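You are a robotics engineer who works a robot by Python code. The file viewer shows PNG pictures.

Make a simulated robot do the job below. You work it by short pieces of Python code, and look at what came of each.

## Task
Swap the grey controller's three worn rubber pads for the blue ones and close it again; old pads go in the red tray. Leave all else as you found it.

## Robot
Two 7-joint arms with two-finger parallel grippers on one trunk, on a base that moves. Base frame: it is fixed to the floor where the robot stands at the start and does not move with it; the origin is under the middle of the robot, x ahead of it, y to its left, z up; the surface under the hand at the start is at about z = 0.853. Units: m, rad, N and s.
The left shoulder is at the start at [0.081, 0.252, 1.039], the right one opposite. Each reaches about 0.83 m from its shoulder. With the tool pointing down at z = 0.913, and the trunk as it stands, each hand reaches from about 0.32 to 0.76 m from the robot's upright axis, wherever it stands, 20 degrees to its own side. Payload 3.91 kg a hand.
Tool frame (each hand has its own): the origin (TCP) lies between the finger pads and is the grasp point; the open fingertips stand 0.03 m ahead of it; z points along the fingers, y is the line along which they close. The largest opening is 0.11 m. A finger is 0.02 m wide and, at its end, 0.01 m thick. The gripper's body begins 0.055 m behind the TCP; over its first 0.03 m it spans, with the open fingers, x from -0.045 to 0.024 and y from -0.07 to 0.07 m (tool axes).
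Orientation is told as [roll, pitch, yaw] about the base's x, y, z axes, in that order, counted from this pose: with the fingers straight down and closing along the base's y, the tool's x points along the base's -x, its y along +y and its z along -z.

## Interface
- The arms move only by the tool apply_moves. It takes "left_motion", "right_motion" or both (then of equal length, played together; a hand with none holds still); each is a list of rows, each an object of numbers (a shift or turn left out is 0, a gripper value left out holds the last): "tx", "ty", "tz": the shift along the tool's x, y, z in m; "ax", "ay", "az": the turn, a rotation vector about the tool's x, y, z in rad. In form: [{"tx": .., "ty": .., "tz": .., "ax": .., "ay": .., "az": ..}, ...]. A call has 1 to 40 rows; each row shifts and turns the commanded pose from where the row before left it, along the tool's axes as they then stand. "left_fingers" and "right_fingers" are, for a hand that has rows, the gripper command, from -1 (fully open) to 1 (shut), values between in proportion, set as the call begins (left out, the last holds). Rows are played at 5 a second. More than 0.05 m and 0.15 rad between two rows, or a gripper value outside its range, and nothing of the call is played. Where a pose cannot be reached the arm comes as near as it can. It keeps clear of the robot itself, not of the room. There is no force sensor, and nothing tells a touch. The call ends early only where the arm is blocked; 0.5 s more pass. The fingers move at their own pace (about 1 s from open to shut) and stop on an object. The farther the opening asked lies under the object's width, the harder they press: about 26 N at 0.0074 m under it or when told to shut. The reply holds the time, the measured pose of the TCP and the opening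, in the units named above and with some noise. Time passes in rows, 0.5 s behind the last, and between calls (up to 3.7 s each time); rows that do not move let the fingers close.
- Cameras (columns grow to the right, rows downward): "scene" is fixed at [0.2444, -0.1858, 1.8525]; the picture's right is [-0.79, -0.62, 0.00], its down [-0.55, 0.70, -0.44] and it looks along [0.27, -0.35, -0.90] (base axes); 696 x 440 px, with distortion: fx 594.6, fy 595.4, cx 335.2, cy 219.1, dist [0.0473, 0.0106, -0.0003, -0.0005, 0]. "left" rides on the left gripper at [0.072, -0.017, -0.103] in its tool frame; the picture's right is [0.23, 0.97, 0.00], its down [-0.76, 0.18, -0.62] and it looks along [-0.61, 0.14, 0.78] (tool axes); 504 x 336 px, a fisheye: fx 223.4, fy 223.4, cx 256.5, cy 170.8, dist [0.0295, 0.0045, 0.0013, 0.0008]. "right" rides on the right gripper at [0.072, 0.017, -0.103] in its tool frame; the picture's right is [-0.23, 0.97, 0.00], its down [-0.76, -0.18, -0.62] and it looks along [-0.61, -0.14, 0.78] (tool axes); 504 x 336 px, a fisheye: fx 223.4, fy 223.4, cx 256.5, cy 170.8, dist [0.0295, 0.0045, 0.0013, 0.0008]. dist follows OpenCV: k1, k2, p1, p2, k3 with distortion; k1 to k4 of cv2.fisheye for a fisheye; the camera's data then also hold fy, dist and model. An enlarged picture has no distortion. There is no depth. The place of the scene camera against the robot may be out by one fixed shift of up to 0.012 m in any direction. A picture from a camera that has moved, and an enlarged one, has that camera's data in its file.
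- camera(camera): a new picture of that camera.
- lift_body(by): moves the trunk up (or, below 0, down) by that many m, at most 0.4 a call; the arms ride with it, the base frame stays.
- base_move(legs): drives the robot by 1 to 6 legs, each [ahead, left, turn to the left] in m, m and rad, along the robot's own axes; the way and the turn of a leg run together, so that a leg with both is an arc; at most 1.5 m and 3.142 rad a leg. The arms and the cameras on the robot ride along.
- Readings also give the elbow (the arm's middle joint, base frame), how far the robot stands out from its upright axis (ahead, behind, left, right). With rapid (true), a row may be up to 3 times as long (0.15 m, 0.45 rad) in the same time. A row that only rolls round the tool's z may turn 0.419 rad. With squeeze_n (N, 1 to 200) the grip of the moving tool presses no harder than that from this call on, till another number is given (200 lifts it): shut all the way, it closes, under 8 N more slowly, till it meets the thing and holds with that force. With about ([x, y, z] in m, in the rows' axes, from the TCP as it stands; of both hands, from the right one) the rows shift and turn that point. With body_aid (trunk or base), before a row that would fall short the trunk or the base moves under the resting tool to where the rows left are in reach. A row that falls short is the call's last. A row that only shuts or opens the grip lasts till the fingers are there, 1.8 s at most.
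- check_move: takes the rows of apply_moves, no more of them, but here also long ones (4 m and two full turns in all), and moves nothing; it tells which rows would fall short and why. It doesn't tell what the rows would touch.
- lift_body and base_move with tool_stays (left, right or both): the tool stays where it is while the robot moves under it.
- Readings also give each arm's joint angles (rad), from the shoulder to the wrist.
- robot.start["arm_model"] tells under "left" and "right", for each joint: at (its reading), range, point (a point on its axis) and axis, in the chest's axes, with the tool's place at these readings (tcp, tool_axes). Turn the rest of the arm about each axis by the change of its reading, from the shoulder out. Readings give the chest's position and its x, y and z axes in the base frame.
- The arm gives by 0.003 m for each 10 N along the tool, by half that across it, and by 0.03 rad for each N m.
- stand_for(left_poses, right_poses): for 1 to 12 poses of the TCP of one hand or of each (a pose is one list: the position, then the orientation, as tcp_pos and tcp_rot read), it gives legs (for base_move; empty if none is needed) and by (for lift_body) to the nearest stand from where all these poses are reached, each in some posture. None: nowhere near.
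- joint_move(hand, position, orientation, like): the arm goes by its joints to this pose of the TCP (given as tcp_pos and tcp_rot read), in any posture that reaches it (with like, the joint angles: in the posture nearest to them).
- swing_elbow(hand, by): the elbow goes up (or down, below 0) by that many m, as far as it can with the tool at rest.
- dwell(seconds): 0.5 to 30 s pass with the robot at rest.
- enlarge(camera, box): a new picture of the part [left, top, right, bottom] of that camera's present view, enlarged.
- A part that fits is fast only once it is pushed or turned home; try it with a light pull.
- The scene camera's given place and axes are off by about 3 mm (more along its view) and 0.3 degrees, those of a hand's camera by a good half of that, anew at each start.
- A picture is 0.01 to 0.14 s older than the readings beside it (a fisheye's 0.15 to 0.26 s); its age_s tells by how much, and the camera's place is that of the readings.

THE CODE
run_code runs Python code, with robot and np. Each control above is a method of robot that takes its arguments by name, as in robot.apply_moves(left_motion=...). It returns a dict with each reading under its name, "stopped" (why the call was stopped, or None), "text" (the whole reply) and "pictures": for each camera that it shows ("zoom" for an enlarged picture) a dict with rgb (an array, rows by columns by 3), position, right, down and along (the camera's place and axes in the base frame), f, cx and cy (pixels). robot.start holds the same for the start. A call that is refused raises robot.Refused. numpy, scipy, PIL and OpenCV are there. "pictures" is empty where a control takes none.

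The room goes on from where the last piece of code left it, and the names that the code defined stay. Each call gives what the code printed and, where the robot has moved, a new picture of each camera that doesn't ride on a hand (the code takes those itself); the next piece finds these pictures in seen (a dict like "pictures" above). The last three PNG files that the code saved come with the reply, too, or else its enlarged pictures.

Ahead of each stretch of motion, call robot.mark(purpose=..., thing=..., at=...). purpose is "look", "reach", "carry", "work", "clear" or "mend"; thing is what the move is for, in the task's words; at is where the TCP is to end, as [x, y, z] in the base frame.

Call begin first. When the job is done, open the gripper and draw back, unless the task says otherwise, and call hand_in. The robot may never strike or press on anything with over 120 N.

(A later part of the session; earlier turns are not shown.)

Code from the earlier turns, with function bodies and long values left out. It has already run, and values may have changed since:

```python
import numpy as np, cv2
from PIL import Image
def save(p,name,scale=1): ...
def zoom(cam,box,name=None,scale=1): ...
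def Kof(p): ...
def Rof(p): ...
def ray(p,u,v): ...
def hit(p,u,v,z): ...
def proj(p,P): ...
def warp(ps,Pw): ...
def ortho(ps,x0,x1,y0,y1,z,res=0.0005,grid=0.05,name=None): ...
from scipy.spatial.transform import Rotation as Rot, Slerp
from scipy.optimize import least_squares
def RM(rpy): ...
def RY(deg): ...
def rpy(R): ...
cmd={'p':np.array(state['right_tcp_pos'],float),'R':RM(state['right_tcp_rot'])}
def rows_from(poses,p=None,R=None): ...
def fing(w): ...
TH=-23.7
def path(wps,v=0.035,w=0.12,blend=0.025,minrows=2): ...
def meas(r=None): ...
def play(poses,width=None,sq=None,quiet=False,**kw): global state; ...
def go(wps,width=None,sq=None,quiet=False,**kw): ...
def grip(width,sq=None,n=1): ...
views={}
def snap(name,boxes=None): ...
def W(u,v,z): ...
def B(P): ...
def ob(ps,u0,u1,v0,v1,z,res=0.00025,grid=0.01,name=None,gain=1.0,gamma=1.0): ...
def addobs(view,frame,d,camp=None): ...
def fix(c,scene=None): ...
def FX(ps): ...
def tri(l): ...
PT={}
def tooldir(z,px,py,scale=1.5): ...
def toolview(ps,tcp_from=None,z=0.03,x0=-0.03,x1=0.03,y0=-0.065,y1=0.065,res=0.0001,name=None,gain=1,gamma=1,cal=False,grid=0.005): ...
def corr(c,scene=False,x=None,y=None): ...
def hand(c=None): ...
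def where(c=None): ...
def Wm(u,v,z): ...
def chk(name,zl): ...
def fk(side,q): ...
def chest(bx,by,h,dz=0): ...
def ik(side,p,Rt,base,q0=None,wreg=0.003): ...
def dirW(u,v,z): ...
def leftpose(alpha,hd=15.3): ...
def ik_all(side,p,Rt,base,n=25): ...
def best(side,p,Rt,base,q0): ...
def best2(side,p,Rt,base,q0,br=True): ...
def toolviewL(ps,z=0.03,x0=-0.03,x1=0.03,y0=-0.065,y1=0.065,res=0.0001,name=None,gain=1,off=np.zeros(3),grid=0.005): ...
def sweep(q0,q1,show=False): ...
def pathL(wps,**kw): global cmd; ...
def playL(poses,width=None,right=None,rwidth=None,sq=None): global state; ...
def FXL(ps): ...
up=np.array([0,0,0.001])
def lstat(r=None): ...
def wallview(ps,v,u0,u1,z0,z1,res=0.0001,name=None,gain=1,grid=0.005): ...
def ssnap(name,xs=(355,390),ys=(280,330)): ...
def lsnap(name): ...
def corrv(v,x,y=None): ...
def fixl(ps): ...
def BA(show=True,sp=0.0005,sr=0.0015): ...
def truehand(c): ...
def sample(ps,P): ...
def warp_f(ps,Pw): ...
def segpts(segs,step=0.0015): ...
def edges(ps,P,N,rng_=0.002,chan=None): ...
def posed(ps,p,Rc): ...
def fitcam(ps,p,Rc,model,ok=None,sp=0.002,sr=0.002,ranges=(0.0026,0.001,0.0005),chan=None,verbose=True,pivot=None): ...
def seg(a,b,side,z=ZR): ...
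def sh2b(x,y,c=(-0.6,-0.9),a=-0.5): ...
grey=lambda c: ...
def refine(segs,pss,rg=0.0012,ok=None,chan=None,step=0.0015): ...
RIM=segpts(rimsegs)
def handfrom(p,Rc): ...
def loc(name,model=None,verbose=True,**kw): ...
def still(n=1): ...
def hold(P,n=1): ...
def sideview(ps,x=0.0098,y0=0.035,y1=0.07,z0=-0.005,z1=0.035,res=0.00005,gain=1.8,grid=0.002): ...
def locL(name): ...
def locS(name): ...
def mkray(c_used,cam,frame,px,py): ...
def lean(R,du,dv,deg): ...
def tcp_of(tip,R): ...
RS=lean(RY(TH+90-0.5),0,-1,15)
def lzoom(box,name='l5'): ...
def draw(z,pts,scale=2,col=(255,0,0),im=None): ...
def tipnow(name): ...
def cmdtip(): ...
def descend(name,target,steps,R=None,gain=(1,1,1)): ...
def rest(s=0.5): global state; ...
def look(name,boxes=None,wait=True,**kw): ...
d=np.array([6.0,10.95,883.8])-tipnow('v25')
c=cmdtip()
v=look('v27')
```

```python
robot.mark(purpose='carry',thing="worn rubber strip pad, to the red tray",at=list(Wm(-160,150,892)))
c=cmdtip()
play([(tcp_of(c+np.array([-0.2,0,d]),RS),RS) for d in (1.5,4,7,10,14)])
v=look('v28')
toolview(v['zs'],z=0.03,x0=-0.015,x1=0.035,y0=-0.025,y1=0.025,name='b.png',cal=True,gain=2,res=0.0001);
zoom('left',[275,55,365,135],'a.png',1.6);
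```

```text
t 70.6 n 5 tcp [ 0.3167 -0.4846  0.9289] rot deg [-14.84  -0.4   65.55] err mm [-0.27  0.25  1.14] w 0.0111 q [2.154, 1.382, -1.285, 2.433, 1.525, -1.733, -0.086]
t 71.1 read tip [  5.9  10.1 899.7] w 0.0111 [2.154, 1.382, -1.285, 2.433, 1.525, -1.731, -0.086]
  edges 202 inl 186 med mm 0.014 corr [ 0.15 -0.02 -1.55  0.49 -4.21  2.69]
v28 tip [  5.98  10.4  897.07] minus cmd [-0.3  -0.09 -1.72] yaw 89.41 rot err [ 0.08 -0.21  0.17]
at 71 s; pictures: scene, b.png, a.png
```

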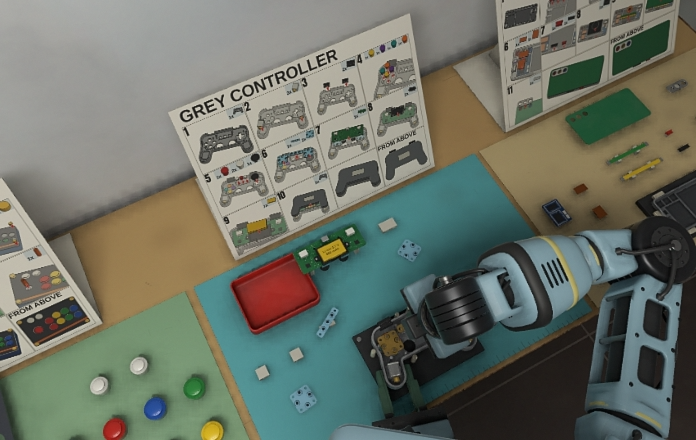

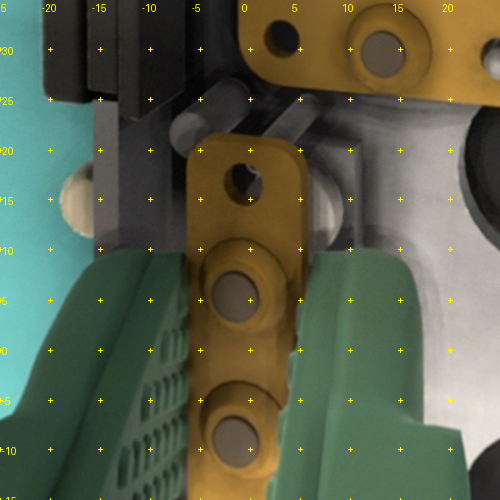

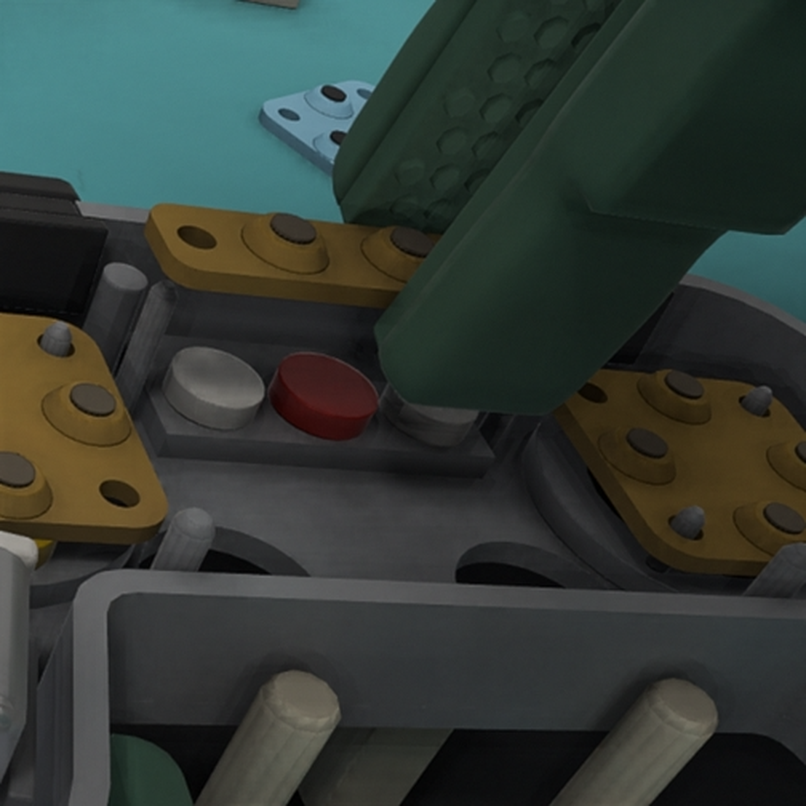

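```python
RT=RY(TH+80)
P=path([(tcp_of((0,14,922),RS),RS),(tcp_of((-180,158,912),RT),RT),(tcp_of((-180,158,859.5),RT),RT)],v=0.032,blend=0.022)
t=robot.check_move(right_motion=rows_from(P))['text']; print(t)
if t.startswith('every'):
    robot.mark(purpose='carry',thing="worn rubber strip pad, to the red tray",at=list(P[-1][0]))
    r=play(P); print(r['right_elbow']); lstat()
    save(robot.camera(camera='right')['pictures']['right'],'a.png',1.6)
    ssnap('s4'); lsnap('l6'); locS('s4'); locL('l6')
    ob(views['s4']['ps'],-0.075,0.075,-0.04,0.04,0.8842,res=0.00012,name='b.png',gain=1.6,grid=0.01);
    zoom('left',[285,85,345,125],'c.png',1.8);
```

```text
every row is in reach
t 74.0 n 12 tcp [ 0.5356 -0.3768  0.8917] rot deg [-0.29  0.11 56.26] err mm [ 1.57 -0.11  2.2 ] w 0.0111 q [2.138, 0.648, -1.421, 1.407, 1.529, -1.709, -0.195]
[0.2986, -0.5718, 1.0397]
L tip [-63.2 -36.3 875.8] rot err [-0.55 -0.15  0.21] w 0.0335
  edges 325 inl 325 med mm 0.016 corr [ 0.02  0.14  0.51 -0.   -0.   -0.66]
  edges 277 inl 276 med mm 0.022 corr [ 1.02  0.89  0.24 -1.95 -2.26  0.79]
at 74 s; pictures: scene, a.png, b.png, c.png
```

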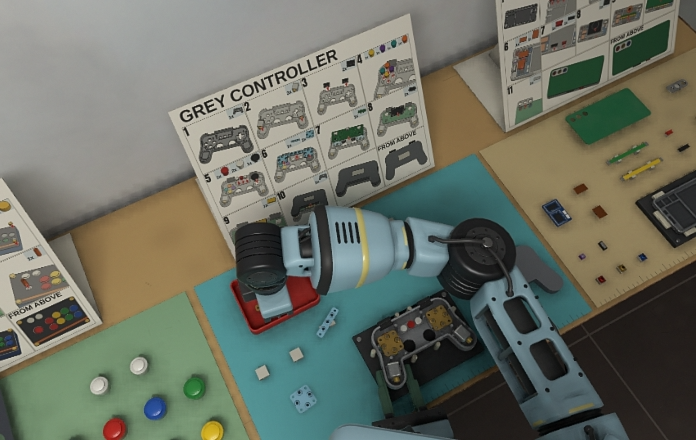

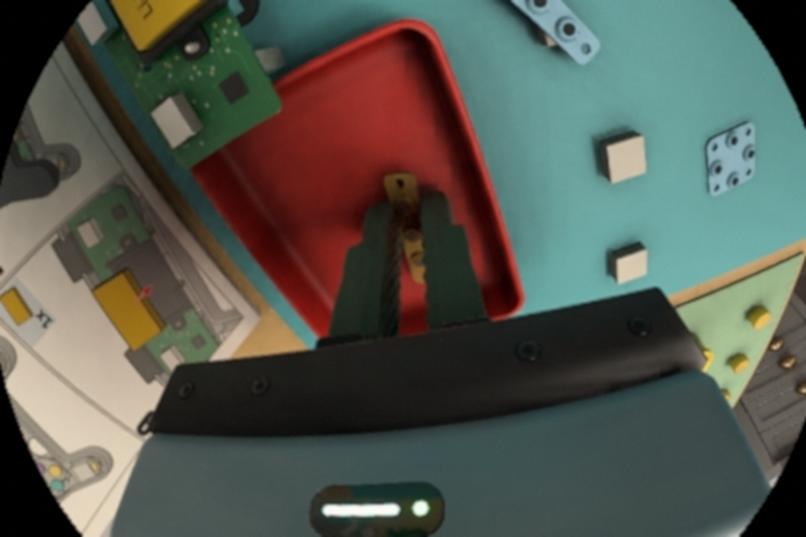

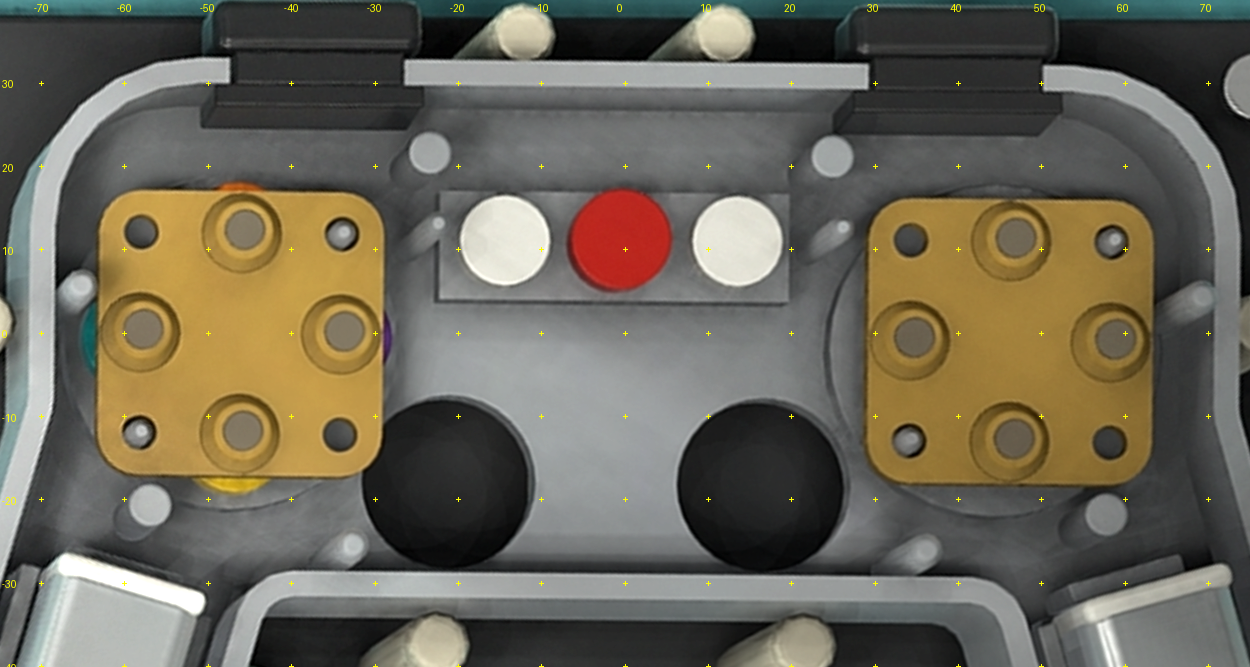

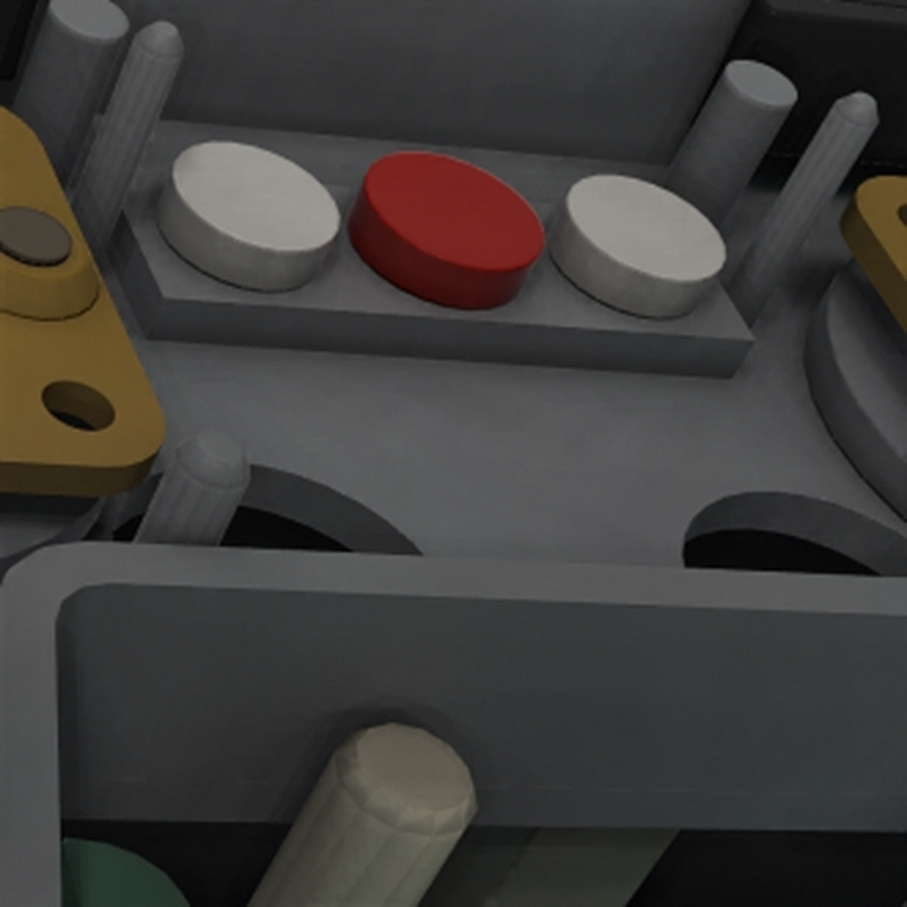

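```python
def tcp_corner(c,R,sx): return Wm(*c)-R@np.array([sx*0.010,0,0.0305])
def corner(name,sx):
    ph,Rt=views[name]['hand']; return B(ph+Rt@np.array([sx*0.010,0,0.0305]))*1e3
RQ=lean(RY(TH+90-0.5),np.cos(np.radians(0.5)),-np.sin(np.radians(0.5)),30)
robot.mark(purpose='clear',thing="worn rubber strip pad, left in the red tray",at=list(tcp_of((-180,158,912),RT)))
P1=[(cmd['p']+1.0*up,RT)]*2
keep=dict(cmd); cmd['p']=P1[-1][0]
P2=path([(tcp_of((-180,158,915),RT),RT),(tcp_corner((-44.8,-1.4,925),RQ,1),RQ),(tcp_corner((-44.8,-1.4,900),RQ,1),RQ)],v=0.032,blend=0.018)
cmd.update(keep)
t=robot.check_move(right_motion=rows_from(P1+P2+[(tcp_corner((-44.8,-1.4,885),RQ,1),RQ)]))['text']; print(t)
if t.startswith('every'):
    robot.mark(purpose='reach',thing="left worn rubber pad",at=list(tcp_corner((-44.8,-1.4,884.5),RQ,1)))
    r=play(P1+P2,width=0.0325); print(r['right_elbow']); lstat()
    RB3=[(x,y,x+100,y+100) for x in (165,255) for y in (0,65,130)]
    v=look('v29',RB3); print('corner',corner('v29',1)); save(v['full'],'a.png',1.6)
    ob(v['ps'],-0.08,0.0,-0.04,0.04,0.8862,res=0.0001,name='b.png',gain=1.6,grid=0.005);
    zoom('left',[240,40,350,140],'c.png',1.8);
```

```text
every row is in reach
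t 77.5 n 14 tcp [ 0.33   -0.443   0.9319] rot deg [  0.17 -30.25  65.37] err mm [-1.02 -0.57  0.49] w 0.0317 q [1.953, 1.529, -1.169, 2.311, 1.871, -1.225, -0.335]
[0.0615, -0.732, 1.0458]
L tip [-63.1 -36.4 875.8] rot err [-0.72 -0.15  0.27] w 0.0335
t 78.0 read tip [-52.4  -1.8 906. ] w 0.0317 [1.953, 1.527, -1.169, 2.311, 1.871, -1.225, -0.335]
  edges 173 inl 168 med mm 0.022 corr [-0.61 -0.52 -0.98  3.28 16.95  0.5 ]
v29 tip [-51.76  -1.27 904.83] minus cmd [ 1.45  0.06 -0.6 ] yaw 88.65 rot err [-0.8   0.03  0.73]
corner [-43.34749842  -1.47685668 899.40016423]
at 78 s; pictures: scene, a.png, b.png, c.png
```

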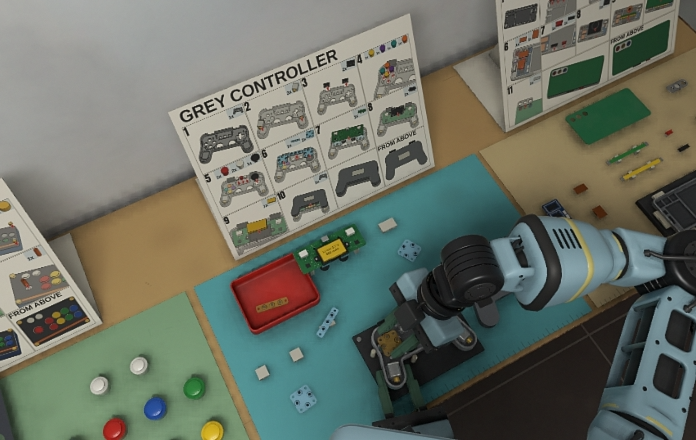

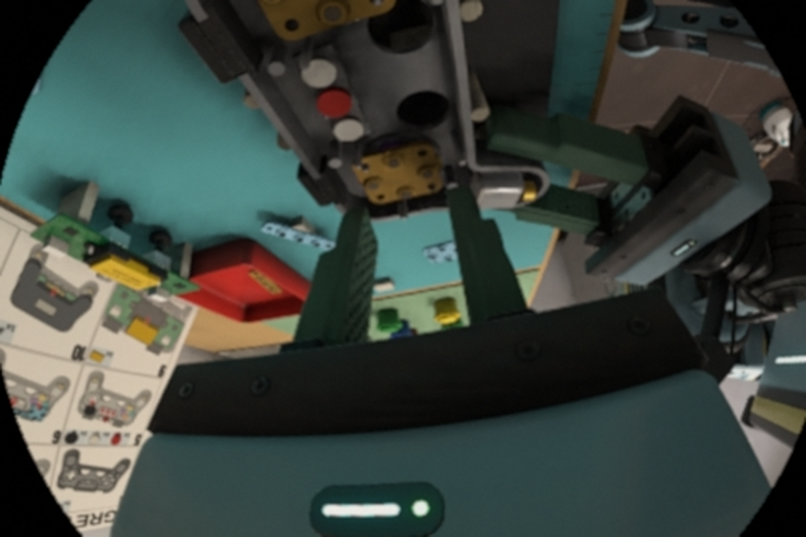

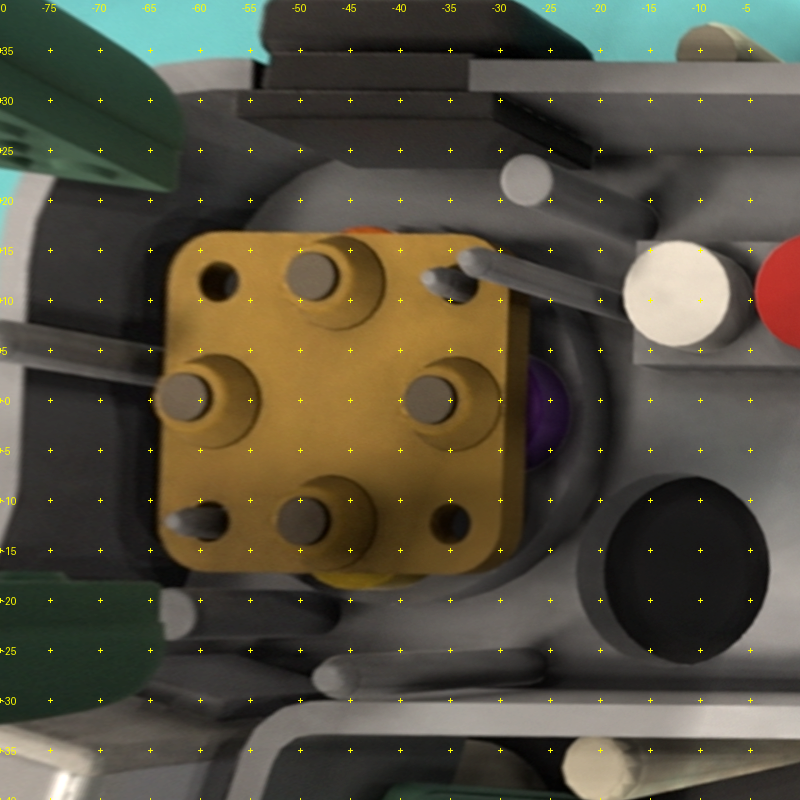

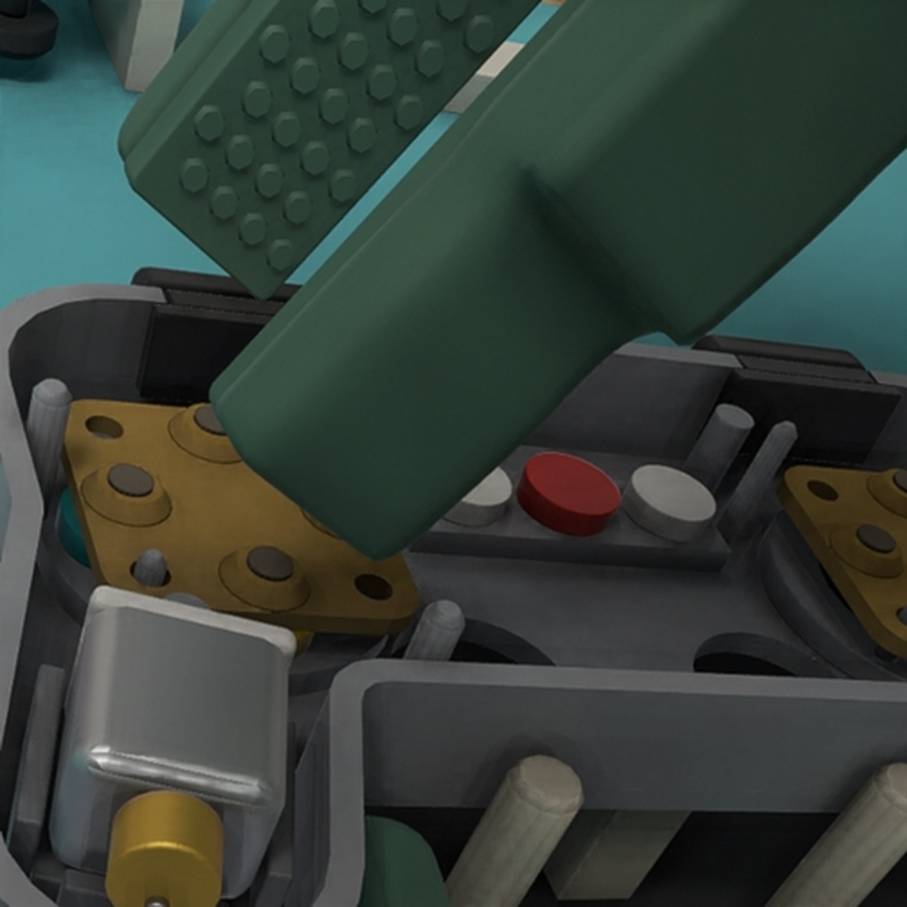

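```python
def circpts(C,r,sign=1,n=20):
    a=np.arange(n)*2*np.pi/n; N=np.stack([np.cos(a),np.sin(a),0*a],1); return C+r*N,sign*N,np.zeros(n,int)
def findcirc(ps,C,r,sign=1,rg=0.0009,chan=None,n=32,fixr=False,thr=0.3):
    C=np.array(C,float)
    for k in range(3):
        P,N,_=circpts(C,r,sign,n); off,st,ins=edges(ps,P,N,rg if k==0 else min(rg,0.0005),chan); m=st>thr
        if m.sum()<8: return None,None,0
        X=(P+off[:,None]*N)[m]
        s=least_squares(lambda x:np.r_[(np.hypot(X[:,0]-x[0],X[:,1]-x[1])-x[2])/4e-5,(x[2]-r)/(2e-5 if fixr else 1e-3)],[C[0],C[1],r],loss='cauchy',x_scale=1e-4)
        C[:2]=s.x[:2]; r=r if fixr else s.x[2]
    return C,r,float((abs(s.fun[:-1])<2).sum()/n)
CIRC={}
for n,C,r,sg in (('postFL',PT['postFL'],0.0025,1),('postFR',PT['postFR'],0.0025,1),('postNR',PT['postNR'],0.0025,1),('postNL',Wm(-57.9,-21.4,889.25),0.0025,1),('w1',Wm(-14.4,11.2,884.2),0.0054,1),('w2',Wm(13.5,11,884.2),0.0054,1),('hL',Wm(-19.7,-16.8,878.2),0.0104,-1),('hR',Wm(18.3,-17.1,878.2),0.0104,-1)):
    l=[]; rs=[]
    for vn in ('s4','l6','v19','v28','v25'):
        c,rr,q=findcirc(views[vn]['ps'],C,r,sg)
        if q>0.5: o=views[vn]['cam'][0]; l.append((o,(c-o)/np.linalg.norm(c-o))); rs.append(rr); print(vn,np.round(B(c)[:2]*1e3,2),round(rr*1e3,2),q,end='; ')
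    X=tri(l) if len(l)>1 else l[0][0]+l[0][1]*(C[2]-l[0][0][2])/l[0][1][2]
    CIRC[n]=(X,np.mean(rs),sg); print('\n',n,np.round(B(X)*1e3,2))
```

```text
s4 [-24.62  20.64] 2.41 1.0; l6 [-24.67  20.53] 2.52 1.0; v19 [-24.46  20.73] 2.49 1.0; v28 [-24.49  20.74] 2.44 0.59375; 
 postFL [-24.57  20.74 889.18]
s4 [23.45 20.2 ] 2.43 1.0; l6 [23.34 20.13] 2.58 0.78125; v19 [23.55 20.25] 2.49 1.0; v28 [23.56 20.27] 2.48 0.65625; v25 [23.54 20.26] 2.49 0.96875; 
 postFR [ 23.49  20.29 889.15]
s4 [ 56.14 -22.52] 2.44 1.0; l6 [ 56.21 -22.45] 2.53 0.75; v19 [ 56.17 -22.41] 2.45 0.9375; v28 [ 56.18 -22.4 ] 2.44 0.9375; v25 [ 56.17 -22.4 ] 2.45 0.9375; 
 postNR [ 56.17 -22.44 889.18]
s4 [-58.   -21.42] 2.43 1.0; v19 [-58.01 -21.43] 2.49 0.96875; v28 [-57.99 -21.41] 2.5 1.0; v25 [-57.95 -21.44] 2.47 0.6875; 
 postNL [-58.   -21.42 889.23]
s4 [-14.46  11.21] 5.35 1.0; l6 [-14.48  11.22] 5.41 0.96875; 
 w1 [-14.47  11.21 884.2 ]
s4 [13.45 11.1 ] 5.35 1.0; l6 [13.42 11.12] 5.42 0.9375; 
 w2 [ 13.43  11.11 884.2 ]
s4 [-19.87 -16.77] 10.46 0.65625; v19 [-19.87 -16.72] 10.44 0.625; v28 [-19.86 -16.74] 10.44 0.71875; v25 [-19.87 -16.76] 10.43 0.875; 
 hL [-19.87 -16.75 878.19]
s4 [ 18.17 -17.16] 10.43 0.71875; v19 [ 18.18 -17.09] 10.44 0.71875; v28 [ 18.17 -17.1 ] 10.43 0.78125; v25 [ 18.18 -17.09] 10.44 0.71875; 
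 hR [ 18.17 -17.11 878.18]
at 78 s; pictures: none, as the robot has not moved
```

```python
RIM0=RIM
def mkmodel(names):
    parts=[RIM0]+[circpts(CIRC[n][0],{'p':0.00248,'w':0.00538,'h':0.01044}[n[0]],CIRC[n][2],{'p':14,'w':24,'h':36}[n[0]]) for n in names]
    return tuple(np.concatenate([p[k] for p in parts]) for k in range(3))
RIM=mkmodel(list(CIRC))
def loc(name,model=None,verbose=True,sr=0.003,**kw):
    v=views[name]; p,Rc=corr(v['zs'][0]); p=p+np.array([0,0,-0.0015])
    p,Rc=fitcam(v['zs'],p,Rc,model or RIM,ok=grey,verbose=verbose,sr=sr,ranges=(0.0026,0.0015,0.0008,0.0005),**kw)
    v['cam']=(p,Rc); v['ps']=posed(v['zs'],p,Rc); ph,Rt=handfrom(p,Rc); v['hand']=(ph,Rt)
    tip=B(ph+Rt[:,2]*0.03)*1e3; cp_,cR_=v['cmd']; e=np.degrees(Rot.from_matrix(cR_.T@Rt).as_rotvec())
    if verbose: print(name,'tip',np.round(tip,2),'minus cmd',np.round(tip-B(cp_+cR_[:,2]*0.03)*1e3,2),'yaw',round(np.degrees(rpy(Rt)[2])-TH,2),'rot err',np.round(e,2))
    return ph,Rt
RB3=[(x,y,x+100,y+100) for x in (120,190,265) for y in (0,70)]
v=look('v29',RB3,wait=False); print('corner',corner('v29',1))
def padpose(ps,c,z=888.27,sign=1,chan=None,yaw=0):
    """centre and turn of a square pad from its four pills"""
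    o=[]; a=np.radians(yaw)
    for du,dv in ((12,0),(0,12),(-12,0),(0,-12)):
        C,r,q=findcirc(ps,Wm(c[0]+du*np.cos(a)-dv*np.sin(a),c[1]+du*np.sin(a)+dv*np.cos(a),z),0.0024,sign,rg=0.0013,chan=chan,fixr=True,n=24)
        if q>0.45: o.append((complex(du,dv),complex(*B(C)[:2]*1e3),q))
    if len(o)<2: print('pills',len(o)); return None
    A=np.array([x[0] for x in o]); Bv=np.array([x[1] for x in o]); k=((Bv-Bv.mean())*np.conj(A-A.mean())).sum()/(abs(A-A.mean())**2).sum(); c0=Bv.mean()-k/abs(k)*A.mean()
    print('pad centre',round(c0.real,2),round(c0.imag,2),'turn',round(np.degrees(np.angle(k)),2),'scale',round(abs(k),4),'pills',len(o)); return c0.real,c0.imag,np.degrees(np.angle(k))
brown=lambda c:(c[...,0]-c[...,2])*-1.0
padpose(v['ps'],(-46.55,-0.38),chan=brown); padpose(views['l6']['ps'],(-46.55,-0.38),chan=brown); padpose(views['s4']['ps'],(-46.55,-0.38),chan=brown)
a=ob(v['ps'],-0.07,-0.015,-0.035,0.035,0.8862,res=0.0001,gain=1.6,grid=0.005);b=ob(v['ps'],-0.07,-0.015,-0.035,0.035,0.891,res=0.0001,gain=2.2,grid=0.005); save(np.hstack([a,b]),'a.png')
```

```text
edges 307 inl 301 med mm 0.016 corr [-0.63 -0.26 -0.08 -3.24 -1.68  0.8 ]
v29 tip [-51.97  -1.7  904.58] minus cmd [ 1.24 -0.37 -0.85] yaw 89.32 rot err [ 0.17 -0.07  0.15]
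corner [-43.57018181  -1.79443573 899.13904181]
pad centre -46.42 -0.35 turn -0.6 scale 0.9965 pills 4
pad centre -46.6 -0.37 turn -0.16 scale 0.9887 pills 4
pad centre -46.6 -0.35 turn -0.59 scale 1.0013 pills 4
at 78 s; pictures: a.png
```

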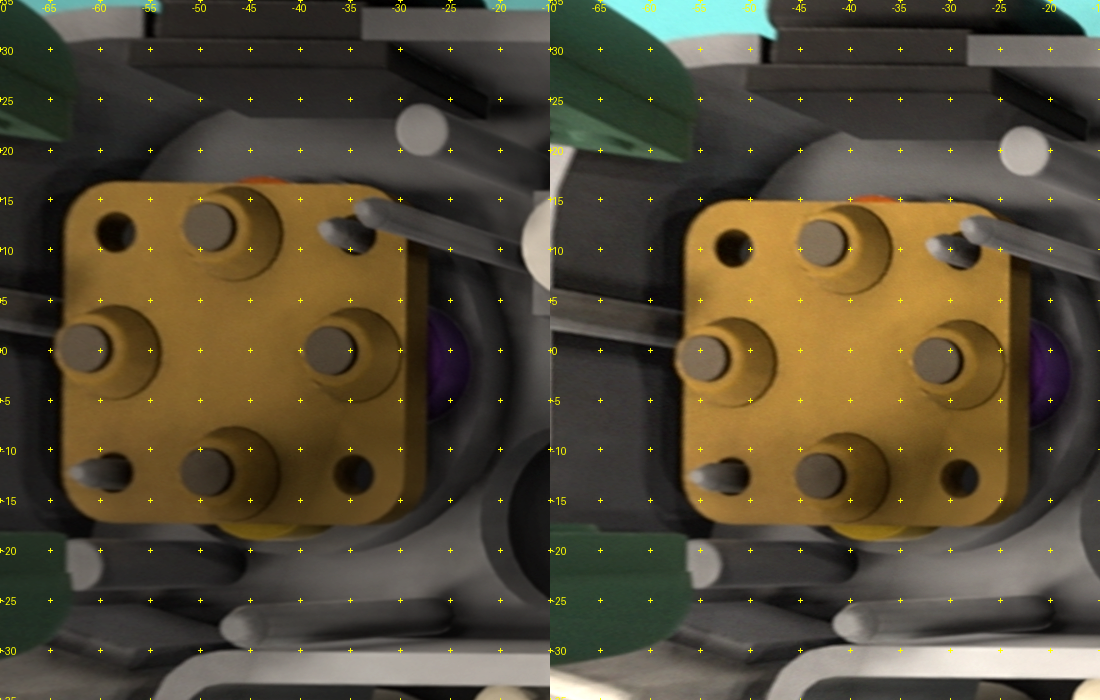

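```python
def shiftby(d,steps=(1.0,),R=None):
    R=cmd['R'] if R is None else R; c=cmdtip(); d=np.array(d,float); P=[]
    for i,k in enumerate(steps):
        a=min(1,(i+1)/2) if len(steps)>2 else (k if len(steps)>1 else 1)
        P.append((tcp_of(c+d*np.array([a,a,k]),R),R))
    return P
play(shiftby(np.array([-44.8,-1.4,887.1])-corner('v29',1),(0.2,0.55,0.85,1)))
v=look('v30',RB3); print('corner',corner('v30',1))
padpose(v['ps'],(-46.55,-0.38),chan=brown)
def pic3(v,u0=-0.07,u1=-0.015,z=0.8862):
    a=ob(v['ps'],u0,u1,-0.035,0.035,z,res=0.0001,gain=1.9,grid=0.005); return a
def lcut(box,size=700): return np.array(Image.fromarray(np.clip(zoom('left',box)['rgb']*1.6,0,255).astype(np.uint8)).resize((size,size),Image.LANCZOS))
save(np.hstack([pic3(v),lcut([245,68,315,138])]),'a.png')
```

```text
t 79.2 n 4 tcp [ 0.3327 -0.4411  0.9199] rot deg [  0.17 -30.25  65.37] err mm [0.82 0.36 0.53] w 0.0314 q [1.925, 1.524, -1.187, 2.313, 1.841, -1.194, -0.34]
t 79.7 read tip [-55.1  -0.3 893.9] w 0.0314 [1.925, 1.524, -1.187, 2.313, 1.841, -1.194, -0.34]
  edges 304 inl 299 med mm 0.018 corr [-0.96  0.6  -0.81  1.07 -4.15  2.6 ]
v30 tip [-54.41  -0.38 892.5 ] minus cmd [ 0.03  0.55 -0.9 ] yaw 89.43 rot err [ 0.23 -0.16  0.06]
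corner [-46.01945465  -0.46460517 887.03991193]
pad centre -46.18 -0.44 turn -0.96 scale 0.9889 pills 4
at 80 s; pictures: scene, a.png
```

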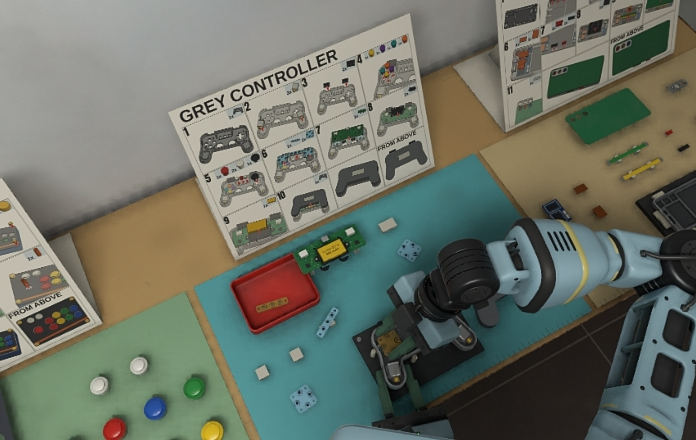

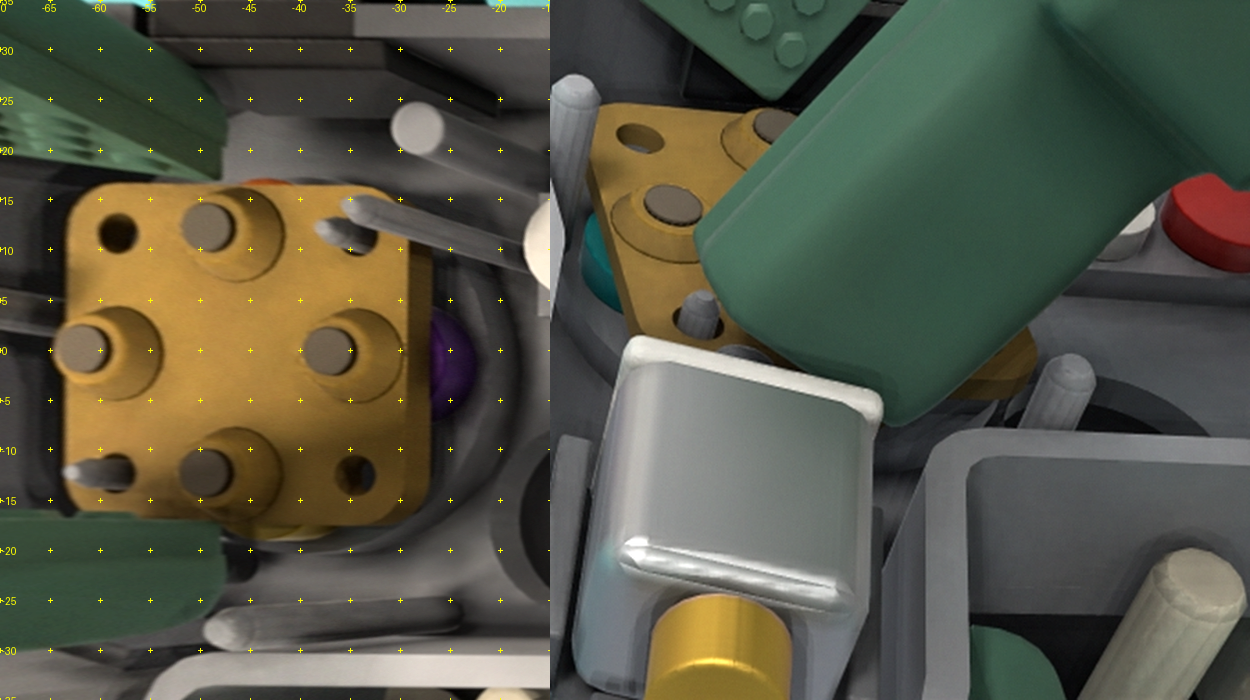

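```python
robot.mark(purpose='work',thing="slide the left worn pad forward on its pins",at=list(tcp_corner((-45,-1.6,887),RQ,1)))
play(shiftby((0.9,-1.2,-0.1))*3,width=0.029,sq=3)
v=look('v31',RB3); print('corner',corner('v31',1))
padpose(v['ps'],(-46.55,-0.9),chan=brown)
save(np.hstack([pic3(v),lcut([245,68,315,138])]),'a.png')
```

```text
t 80.3 n 3 tcp [ 0.332  -0.4416  0.9206] rot deg [ -0.11 -30.42  65.55] err mm [1.58 0.2  1.33] w 0.0291 q [1.925, 1.532, -1.185, 2.318, 1.841, -1.189, -0.344]
t 80.8 read tip [-54.5  -0.7 894.6] w 0.0291 [1.923, 1.532, -1.185, 2.318, 1.841, -1.189, -0.344]
  edges 285 inl 281 med mm 0.02 corr [-1.02 -0.43 -0.13 -0.64 -3.13  3.48]
v31 tip [-53.4   -1.06 893.02] minus cmd [ 0.14  1.07 -0.27] yaw 89.4 rot err [ 0.3  -0.37  0.09]
corner [-45.029543    -1.14409438 887.53490242]
pad centre -46.2 -0.75 turn -0.59 scale 0.9957 pills 4
at 81 s; pictures: scene, a.png
```

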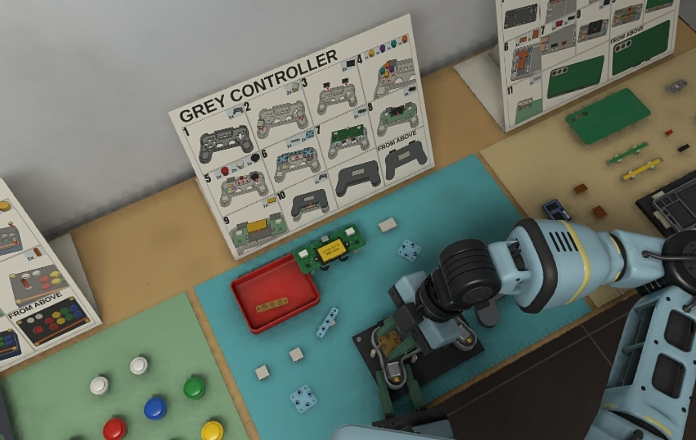

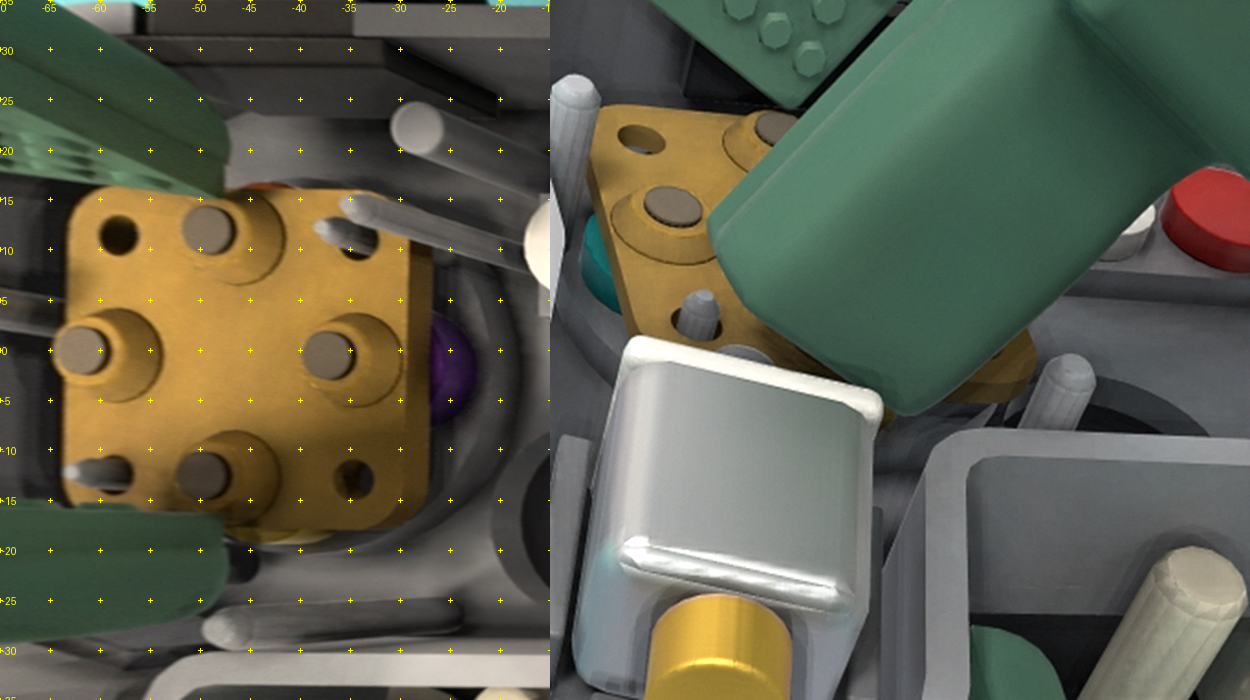

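```python
robot.mark(purpose='reach',thing="left worn rubber pad",at=list(tcp_corner((-45,-1.4,884.5),RQ,1)))
play(shiftby((0,0.8,0.2))*2,width=0.0358,sq=10)
v=look('v32',RB3); print('corner',corner('v32',1))
padpose(v['ps'],(-46.3,-0.8),chan=brown)
def fingersep(name,x=0.0075):
    """visible gap between the pad faces at the tips, from the hand camera"""
    c=views[name]['zs'][0]; p,Rc=corr(c); pt,Rt=handfrom(p,Rc); ps=posed(views[name]['zs'],p,Rc); w=views[name]['w']; o=[]
    ys=np.arange(-0.003,0.003,0.00002)
    for s in (-1,1):
        y=s*(w/2+0.0007+ys); P=np.stack([np.broadcast_to(xx,y.shape) for xx in (0.007,0.008,0.009)]); P=np.stack([P,np.broadcast_to(y,P.shape),np.full(P.shape,0.03)],-1)@Rt.T+pt
        g=sample(ps,P).mean(0); d=np.linalg.norm(np.gradient(cv2.GaussianBlur(g.astype(np.float32),(1,0),0,sigmaY=3),axis=0),axis=1); o.append(y[np.nanargmax(d)]*1e3)
    return np.round(o,2)
print(fingersep('v32'),fingersep('v31'),fingersep('v30'))
a=ob(v['ps'],-0.062,-0.027,0.005,0.035,0.8872,res=0.00005,gain=2.2,grid=0.002)
save(np.hstack([a,lcut([250,65,306,121],600)]),'a.png')
```

```text
t 81.6 n 2 tcp [ 0.332  -0.441   0.9204] rot deg [  0.23 -30.02  65.26] err mm [0.85 1.12 0.93] w 0.0353 q [1.925, 1.527, -1.183, 2.318, 1.841, -1.197, -0.337]
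t 82.1 read tip [-55.   -0.9 894.4] w 0.0353 [1.925, 1.527, -1.183, 2.318, 1.841, -1.197, -0.337]
  edges 304 inl 300 med mm 0.02 corr [-0.62  0.05  0.   -1.13 -2.54  2.55]
v32 tip [-53.44  -2.15 892.76] minus cmd [ 0.1  -0.82 -0.74] yaw 89.29 rot err [0.13 0.02 0.19]
corner [-45.02870189  -2.25424098 887.32725572]
pad centre -46.47 -0.17 turn -1.15 scale 0.9927 pills 3
[-16.39  16.89] [-15.29  15.13] [-16.    16.48]
at 82 s; pictures: scene, a.png
```

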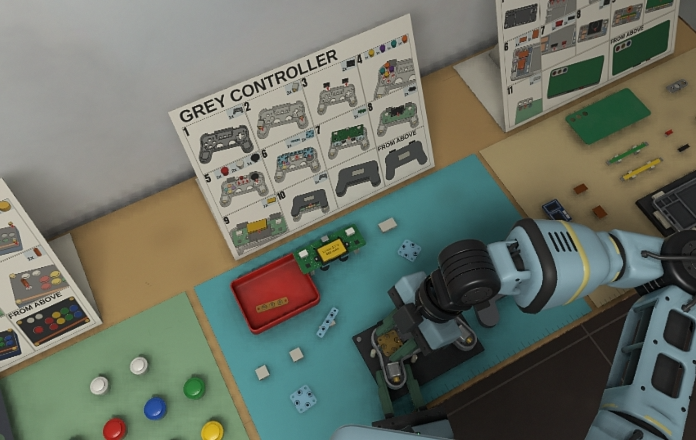

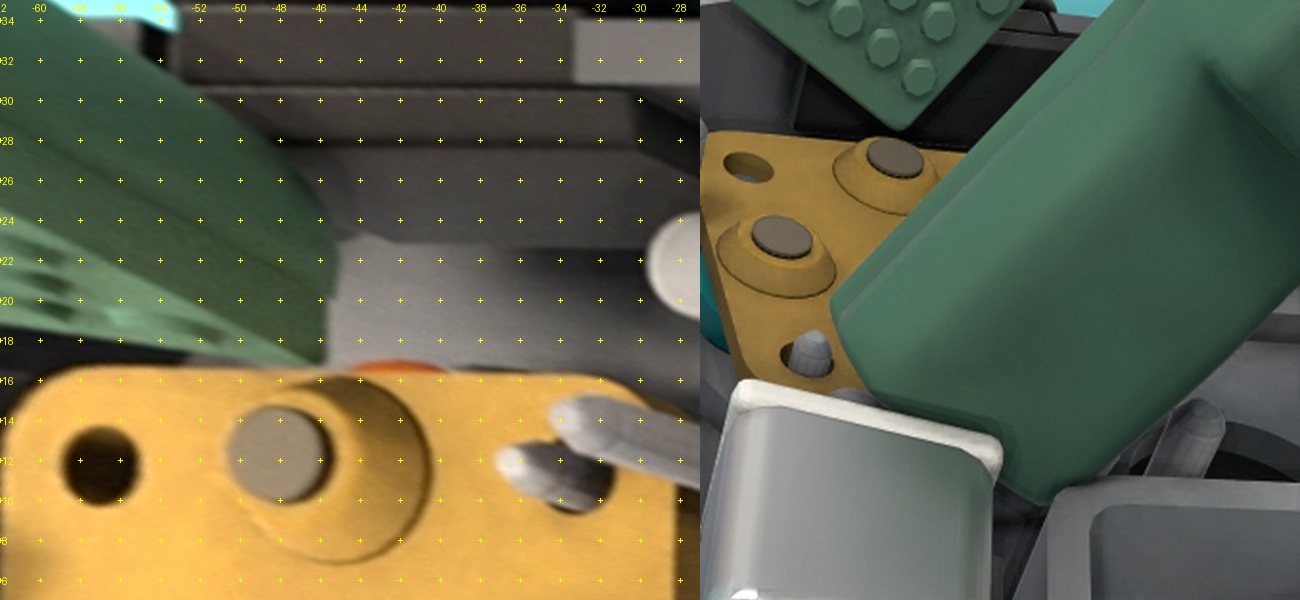

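```python
robot.mark(purpose='work',thing="slide the left worn pad forward on its pins",at=list(tcp_corner((-45,-2.5,887),RQ,1)))
play(shiftby((0,-1.7,-0.3))*2,width=0.031,sq=4)
v=look('v33',RB3); print('corner',corner('v33',1))
padpose(v['ps'],(-46.5,-1.0),chan=brown)
a=ob(v['ps'],-0.07,-0.02,-0.03,0.03,0.8862,res=0.00008,gain=2.0,grid=0.002)
b=np.vstack([toolview(views[n]['zs'],z=0.03,x0=0.004,x1=0.014,y0=-0.022,y1=0.022,cal=True,gain=2.4,res=0.00006,grid=0.001) for n in ('v30','v31','v32','v33')])
save(a,'a.png'); save(b,'b.png')
```

```text
t 83.6 n 2 tcp [ 0.3296 -0.4432  0.9191] rot deg [ -0.34 -29.79  65.55] err mm [ 0.01 -1.76 -0.07] w 0.032 q [1.922, 1.532, -1.183, 2.323, 1.833, -1.194, -0.337]
t 84.1 read tip [-51.9  -2.2 893.2] w 0.0317 [1.92, 1.536, -1.183, 2.321, 1.84, -1.189, -0.34]
  edges 293 inl 287 med mm 0.019 corr [-0.36  0.09 -0.11 -7.98 -4.63  3.41]
v33 tip [-52.26  -1.92 891.67] minus cmd [ 1.28  1.11 -1.52] yaw 89.45 rot err [0.53 0.19 0.04]
corner [-43.83468026  -1.99598625 886.26449555]
pad centre -46.47 -1.05 turn -0.96 scale 0.9947 pills 4
at 84 s; pictures: scene, a.png, b.png
```

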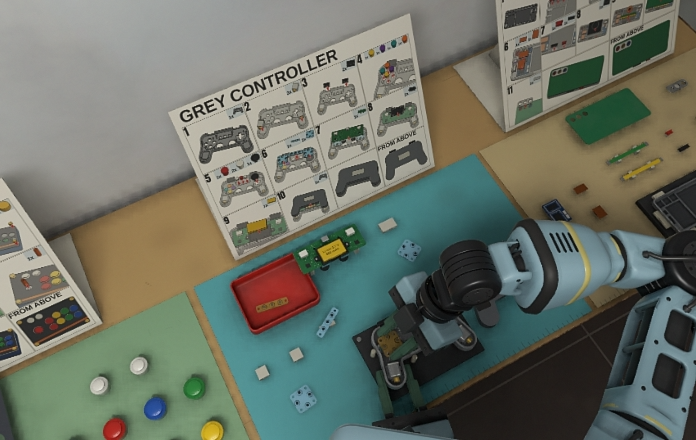

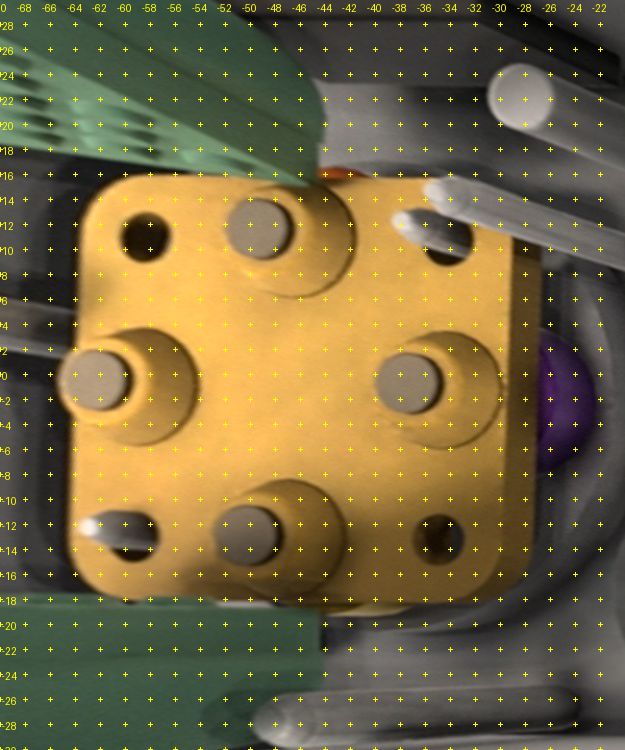

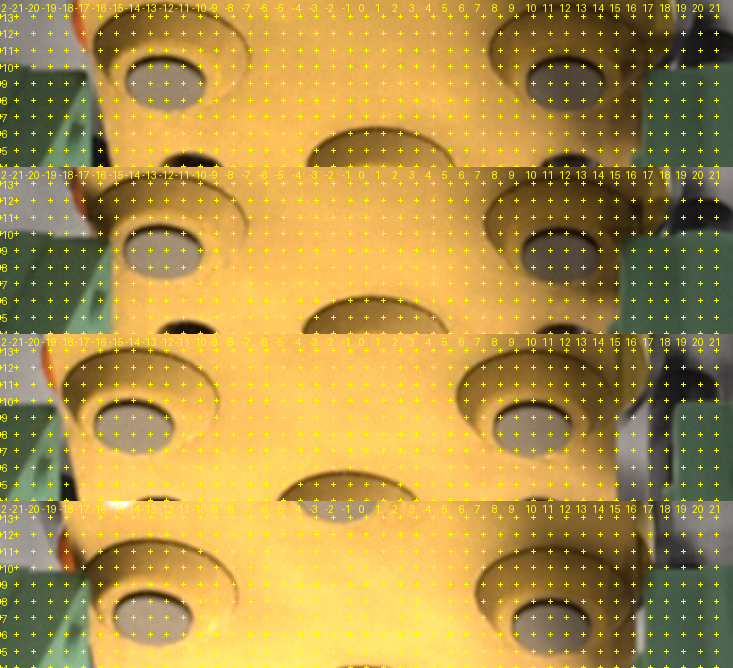

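```python
robot.mark(purpose='reach',thing="left worn rubber pad",at=list(tcp_corner((-45,-1.6,884.5),RQ,1)))
c=cmdtip()
play([(tcp_of(c+np.array(d),RQ),RQ) for d in ((0,0,0.5),(0,0,0.5),(0,0,0.5),(-0.5,1.3,0.5),(-0.8,2.5,0.5))],width=0.0353,sq=15)
def rep(name,sx,c0,u0,u1):
    v=look(name,RB3); k=corner(name,sx); print('corner',np.round(k,2)); padpose(v['ps'],c0,chan=brown)
    a=ob(v['ps'],u0,u1,-0.03,0.03,0.8862,res=0.0001,gain=2.0,grid=0.002)
    b=toolview(v['zs'],z=0.03,x0=sx*0.009-0.005,x1=sx*0.009+0.005,y0=-0.025,y1=0.025,cal=True,gain=2.4,res=0.0001,grid=0.001)
    return v,np.vstack([a,b[:,:a.shape[1]]])
v,a=rep('v34',1,(-46.5,-1.0),-0.07,-0.02)
save(np.hstack([a,lcut([245,68,315,138])]),'a.png')
```

```text
t 85.4 n 5 tcp [ 0.3301 -0.4427  0.919 ] rot deg [  0.34 -29.97  65.72] err mm [-2.11 -0.99 -0.67] w 0.0351 q [1.92, 1.524, -1.18, 2.313, 1.843, -1.203, -0.344]
t 85.9 read tip [-54.4  -2.1 892.7] w 0.0351 [1.92, 1.522, -1.18, 2.311, 1.845, -1.204, -0.342]
  edges 298 inl 293 med mm 0.02 corr [-1.05  0.19  0.22 -1.07 -6.03  0.4 ]
v34 tip [-52.95  -1.85 891.67] minus cmd [ 1.39 -1.32 -2.03] yaw 89.34 rot err [-0.06  0.21  0.14]
corner [-44.52  -1.95 886.27]
pad centre -46.49 -1.06 turn 0.11 scale 0.9926 pills 4
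at 86 s; pictures: scene, a.png
```

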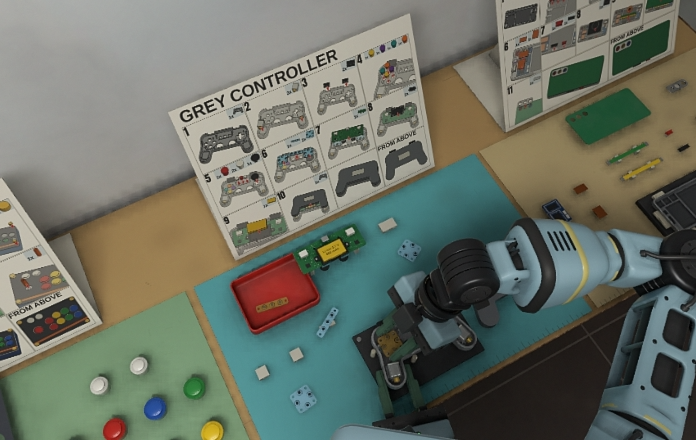

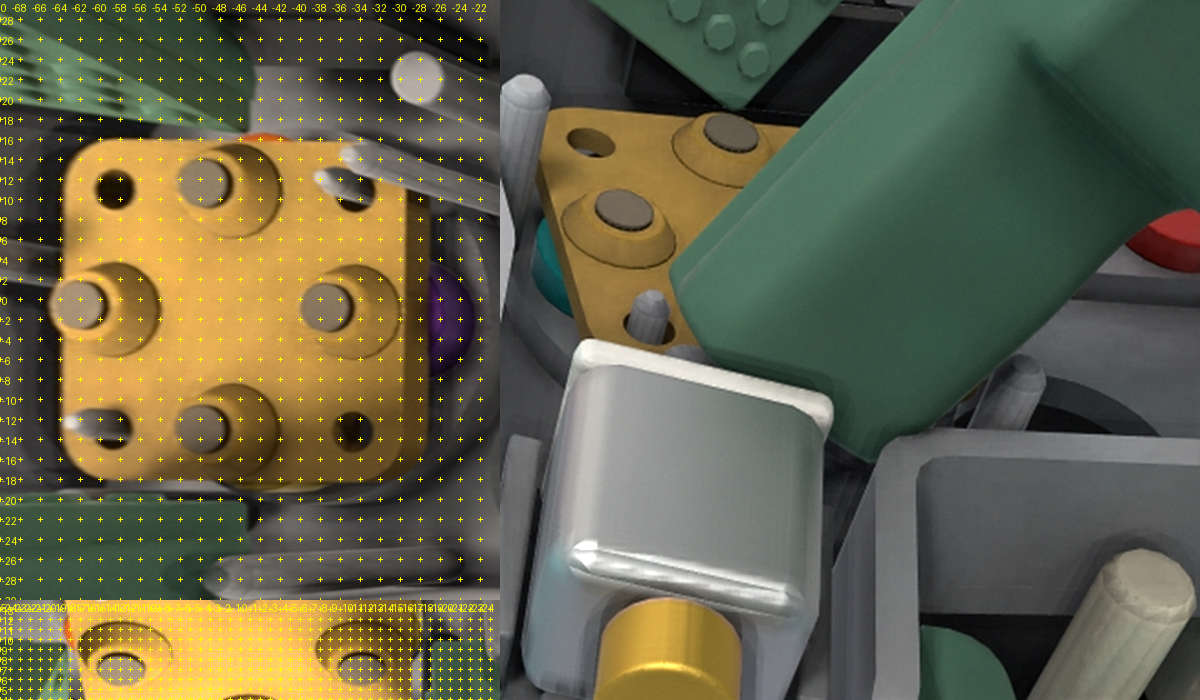

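```python
c=cmdtip()
play([(tcp_of(c+np.array(d),RQ),RQ) for d in ((0,-0.5,-1.2),(0,-0.7,-2.4),(0,-0.7,-3.6))])
v,a=rep('v35',1,(-46.5,-1.0),-0.07,-0.02)
save(np.hstack([a,lcut([245,68,315,138])]),'a.png')
```

```text
t 86.6 n 3 tcp [ 0.3314 -0.4422  0.9178] rot deg [ -0.06 -30.08  65.72] err mm [-0.16 -0.77  1.73] w 0.0351 q [1.915, 1.527, -1.18, 2.316, 1.838, -1.192, -0.344]
t 87.1 read tip [-53.7  -1.  891.6] w 0.0348 [1.915, 1.527, -1.18, 2.318, 1.836, -1.19, -0.344]
  edges 285 inl 280 med mm 0.019 corr [ 0.43  0.71  0.3  -0.91 -2.41 -1.07]
v35 tip [-53.76  -1.94 891.06] minus cmd [ 0.58 -0.71  0.96] yaw 89.65 rot err [ 0.3  -0.12 -0.13]
corner [-45.37  -1.99 885.61]
pad centre -46.86 -0.95 turn -1.42 scale 0.9981 pills 4
at 87 s; pictures: scene, a.png
```

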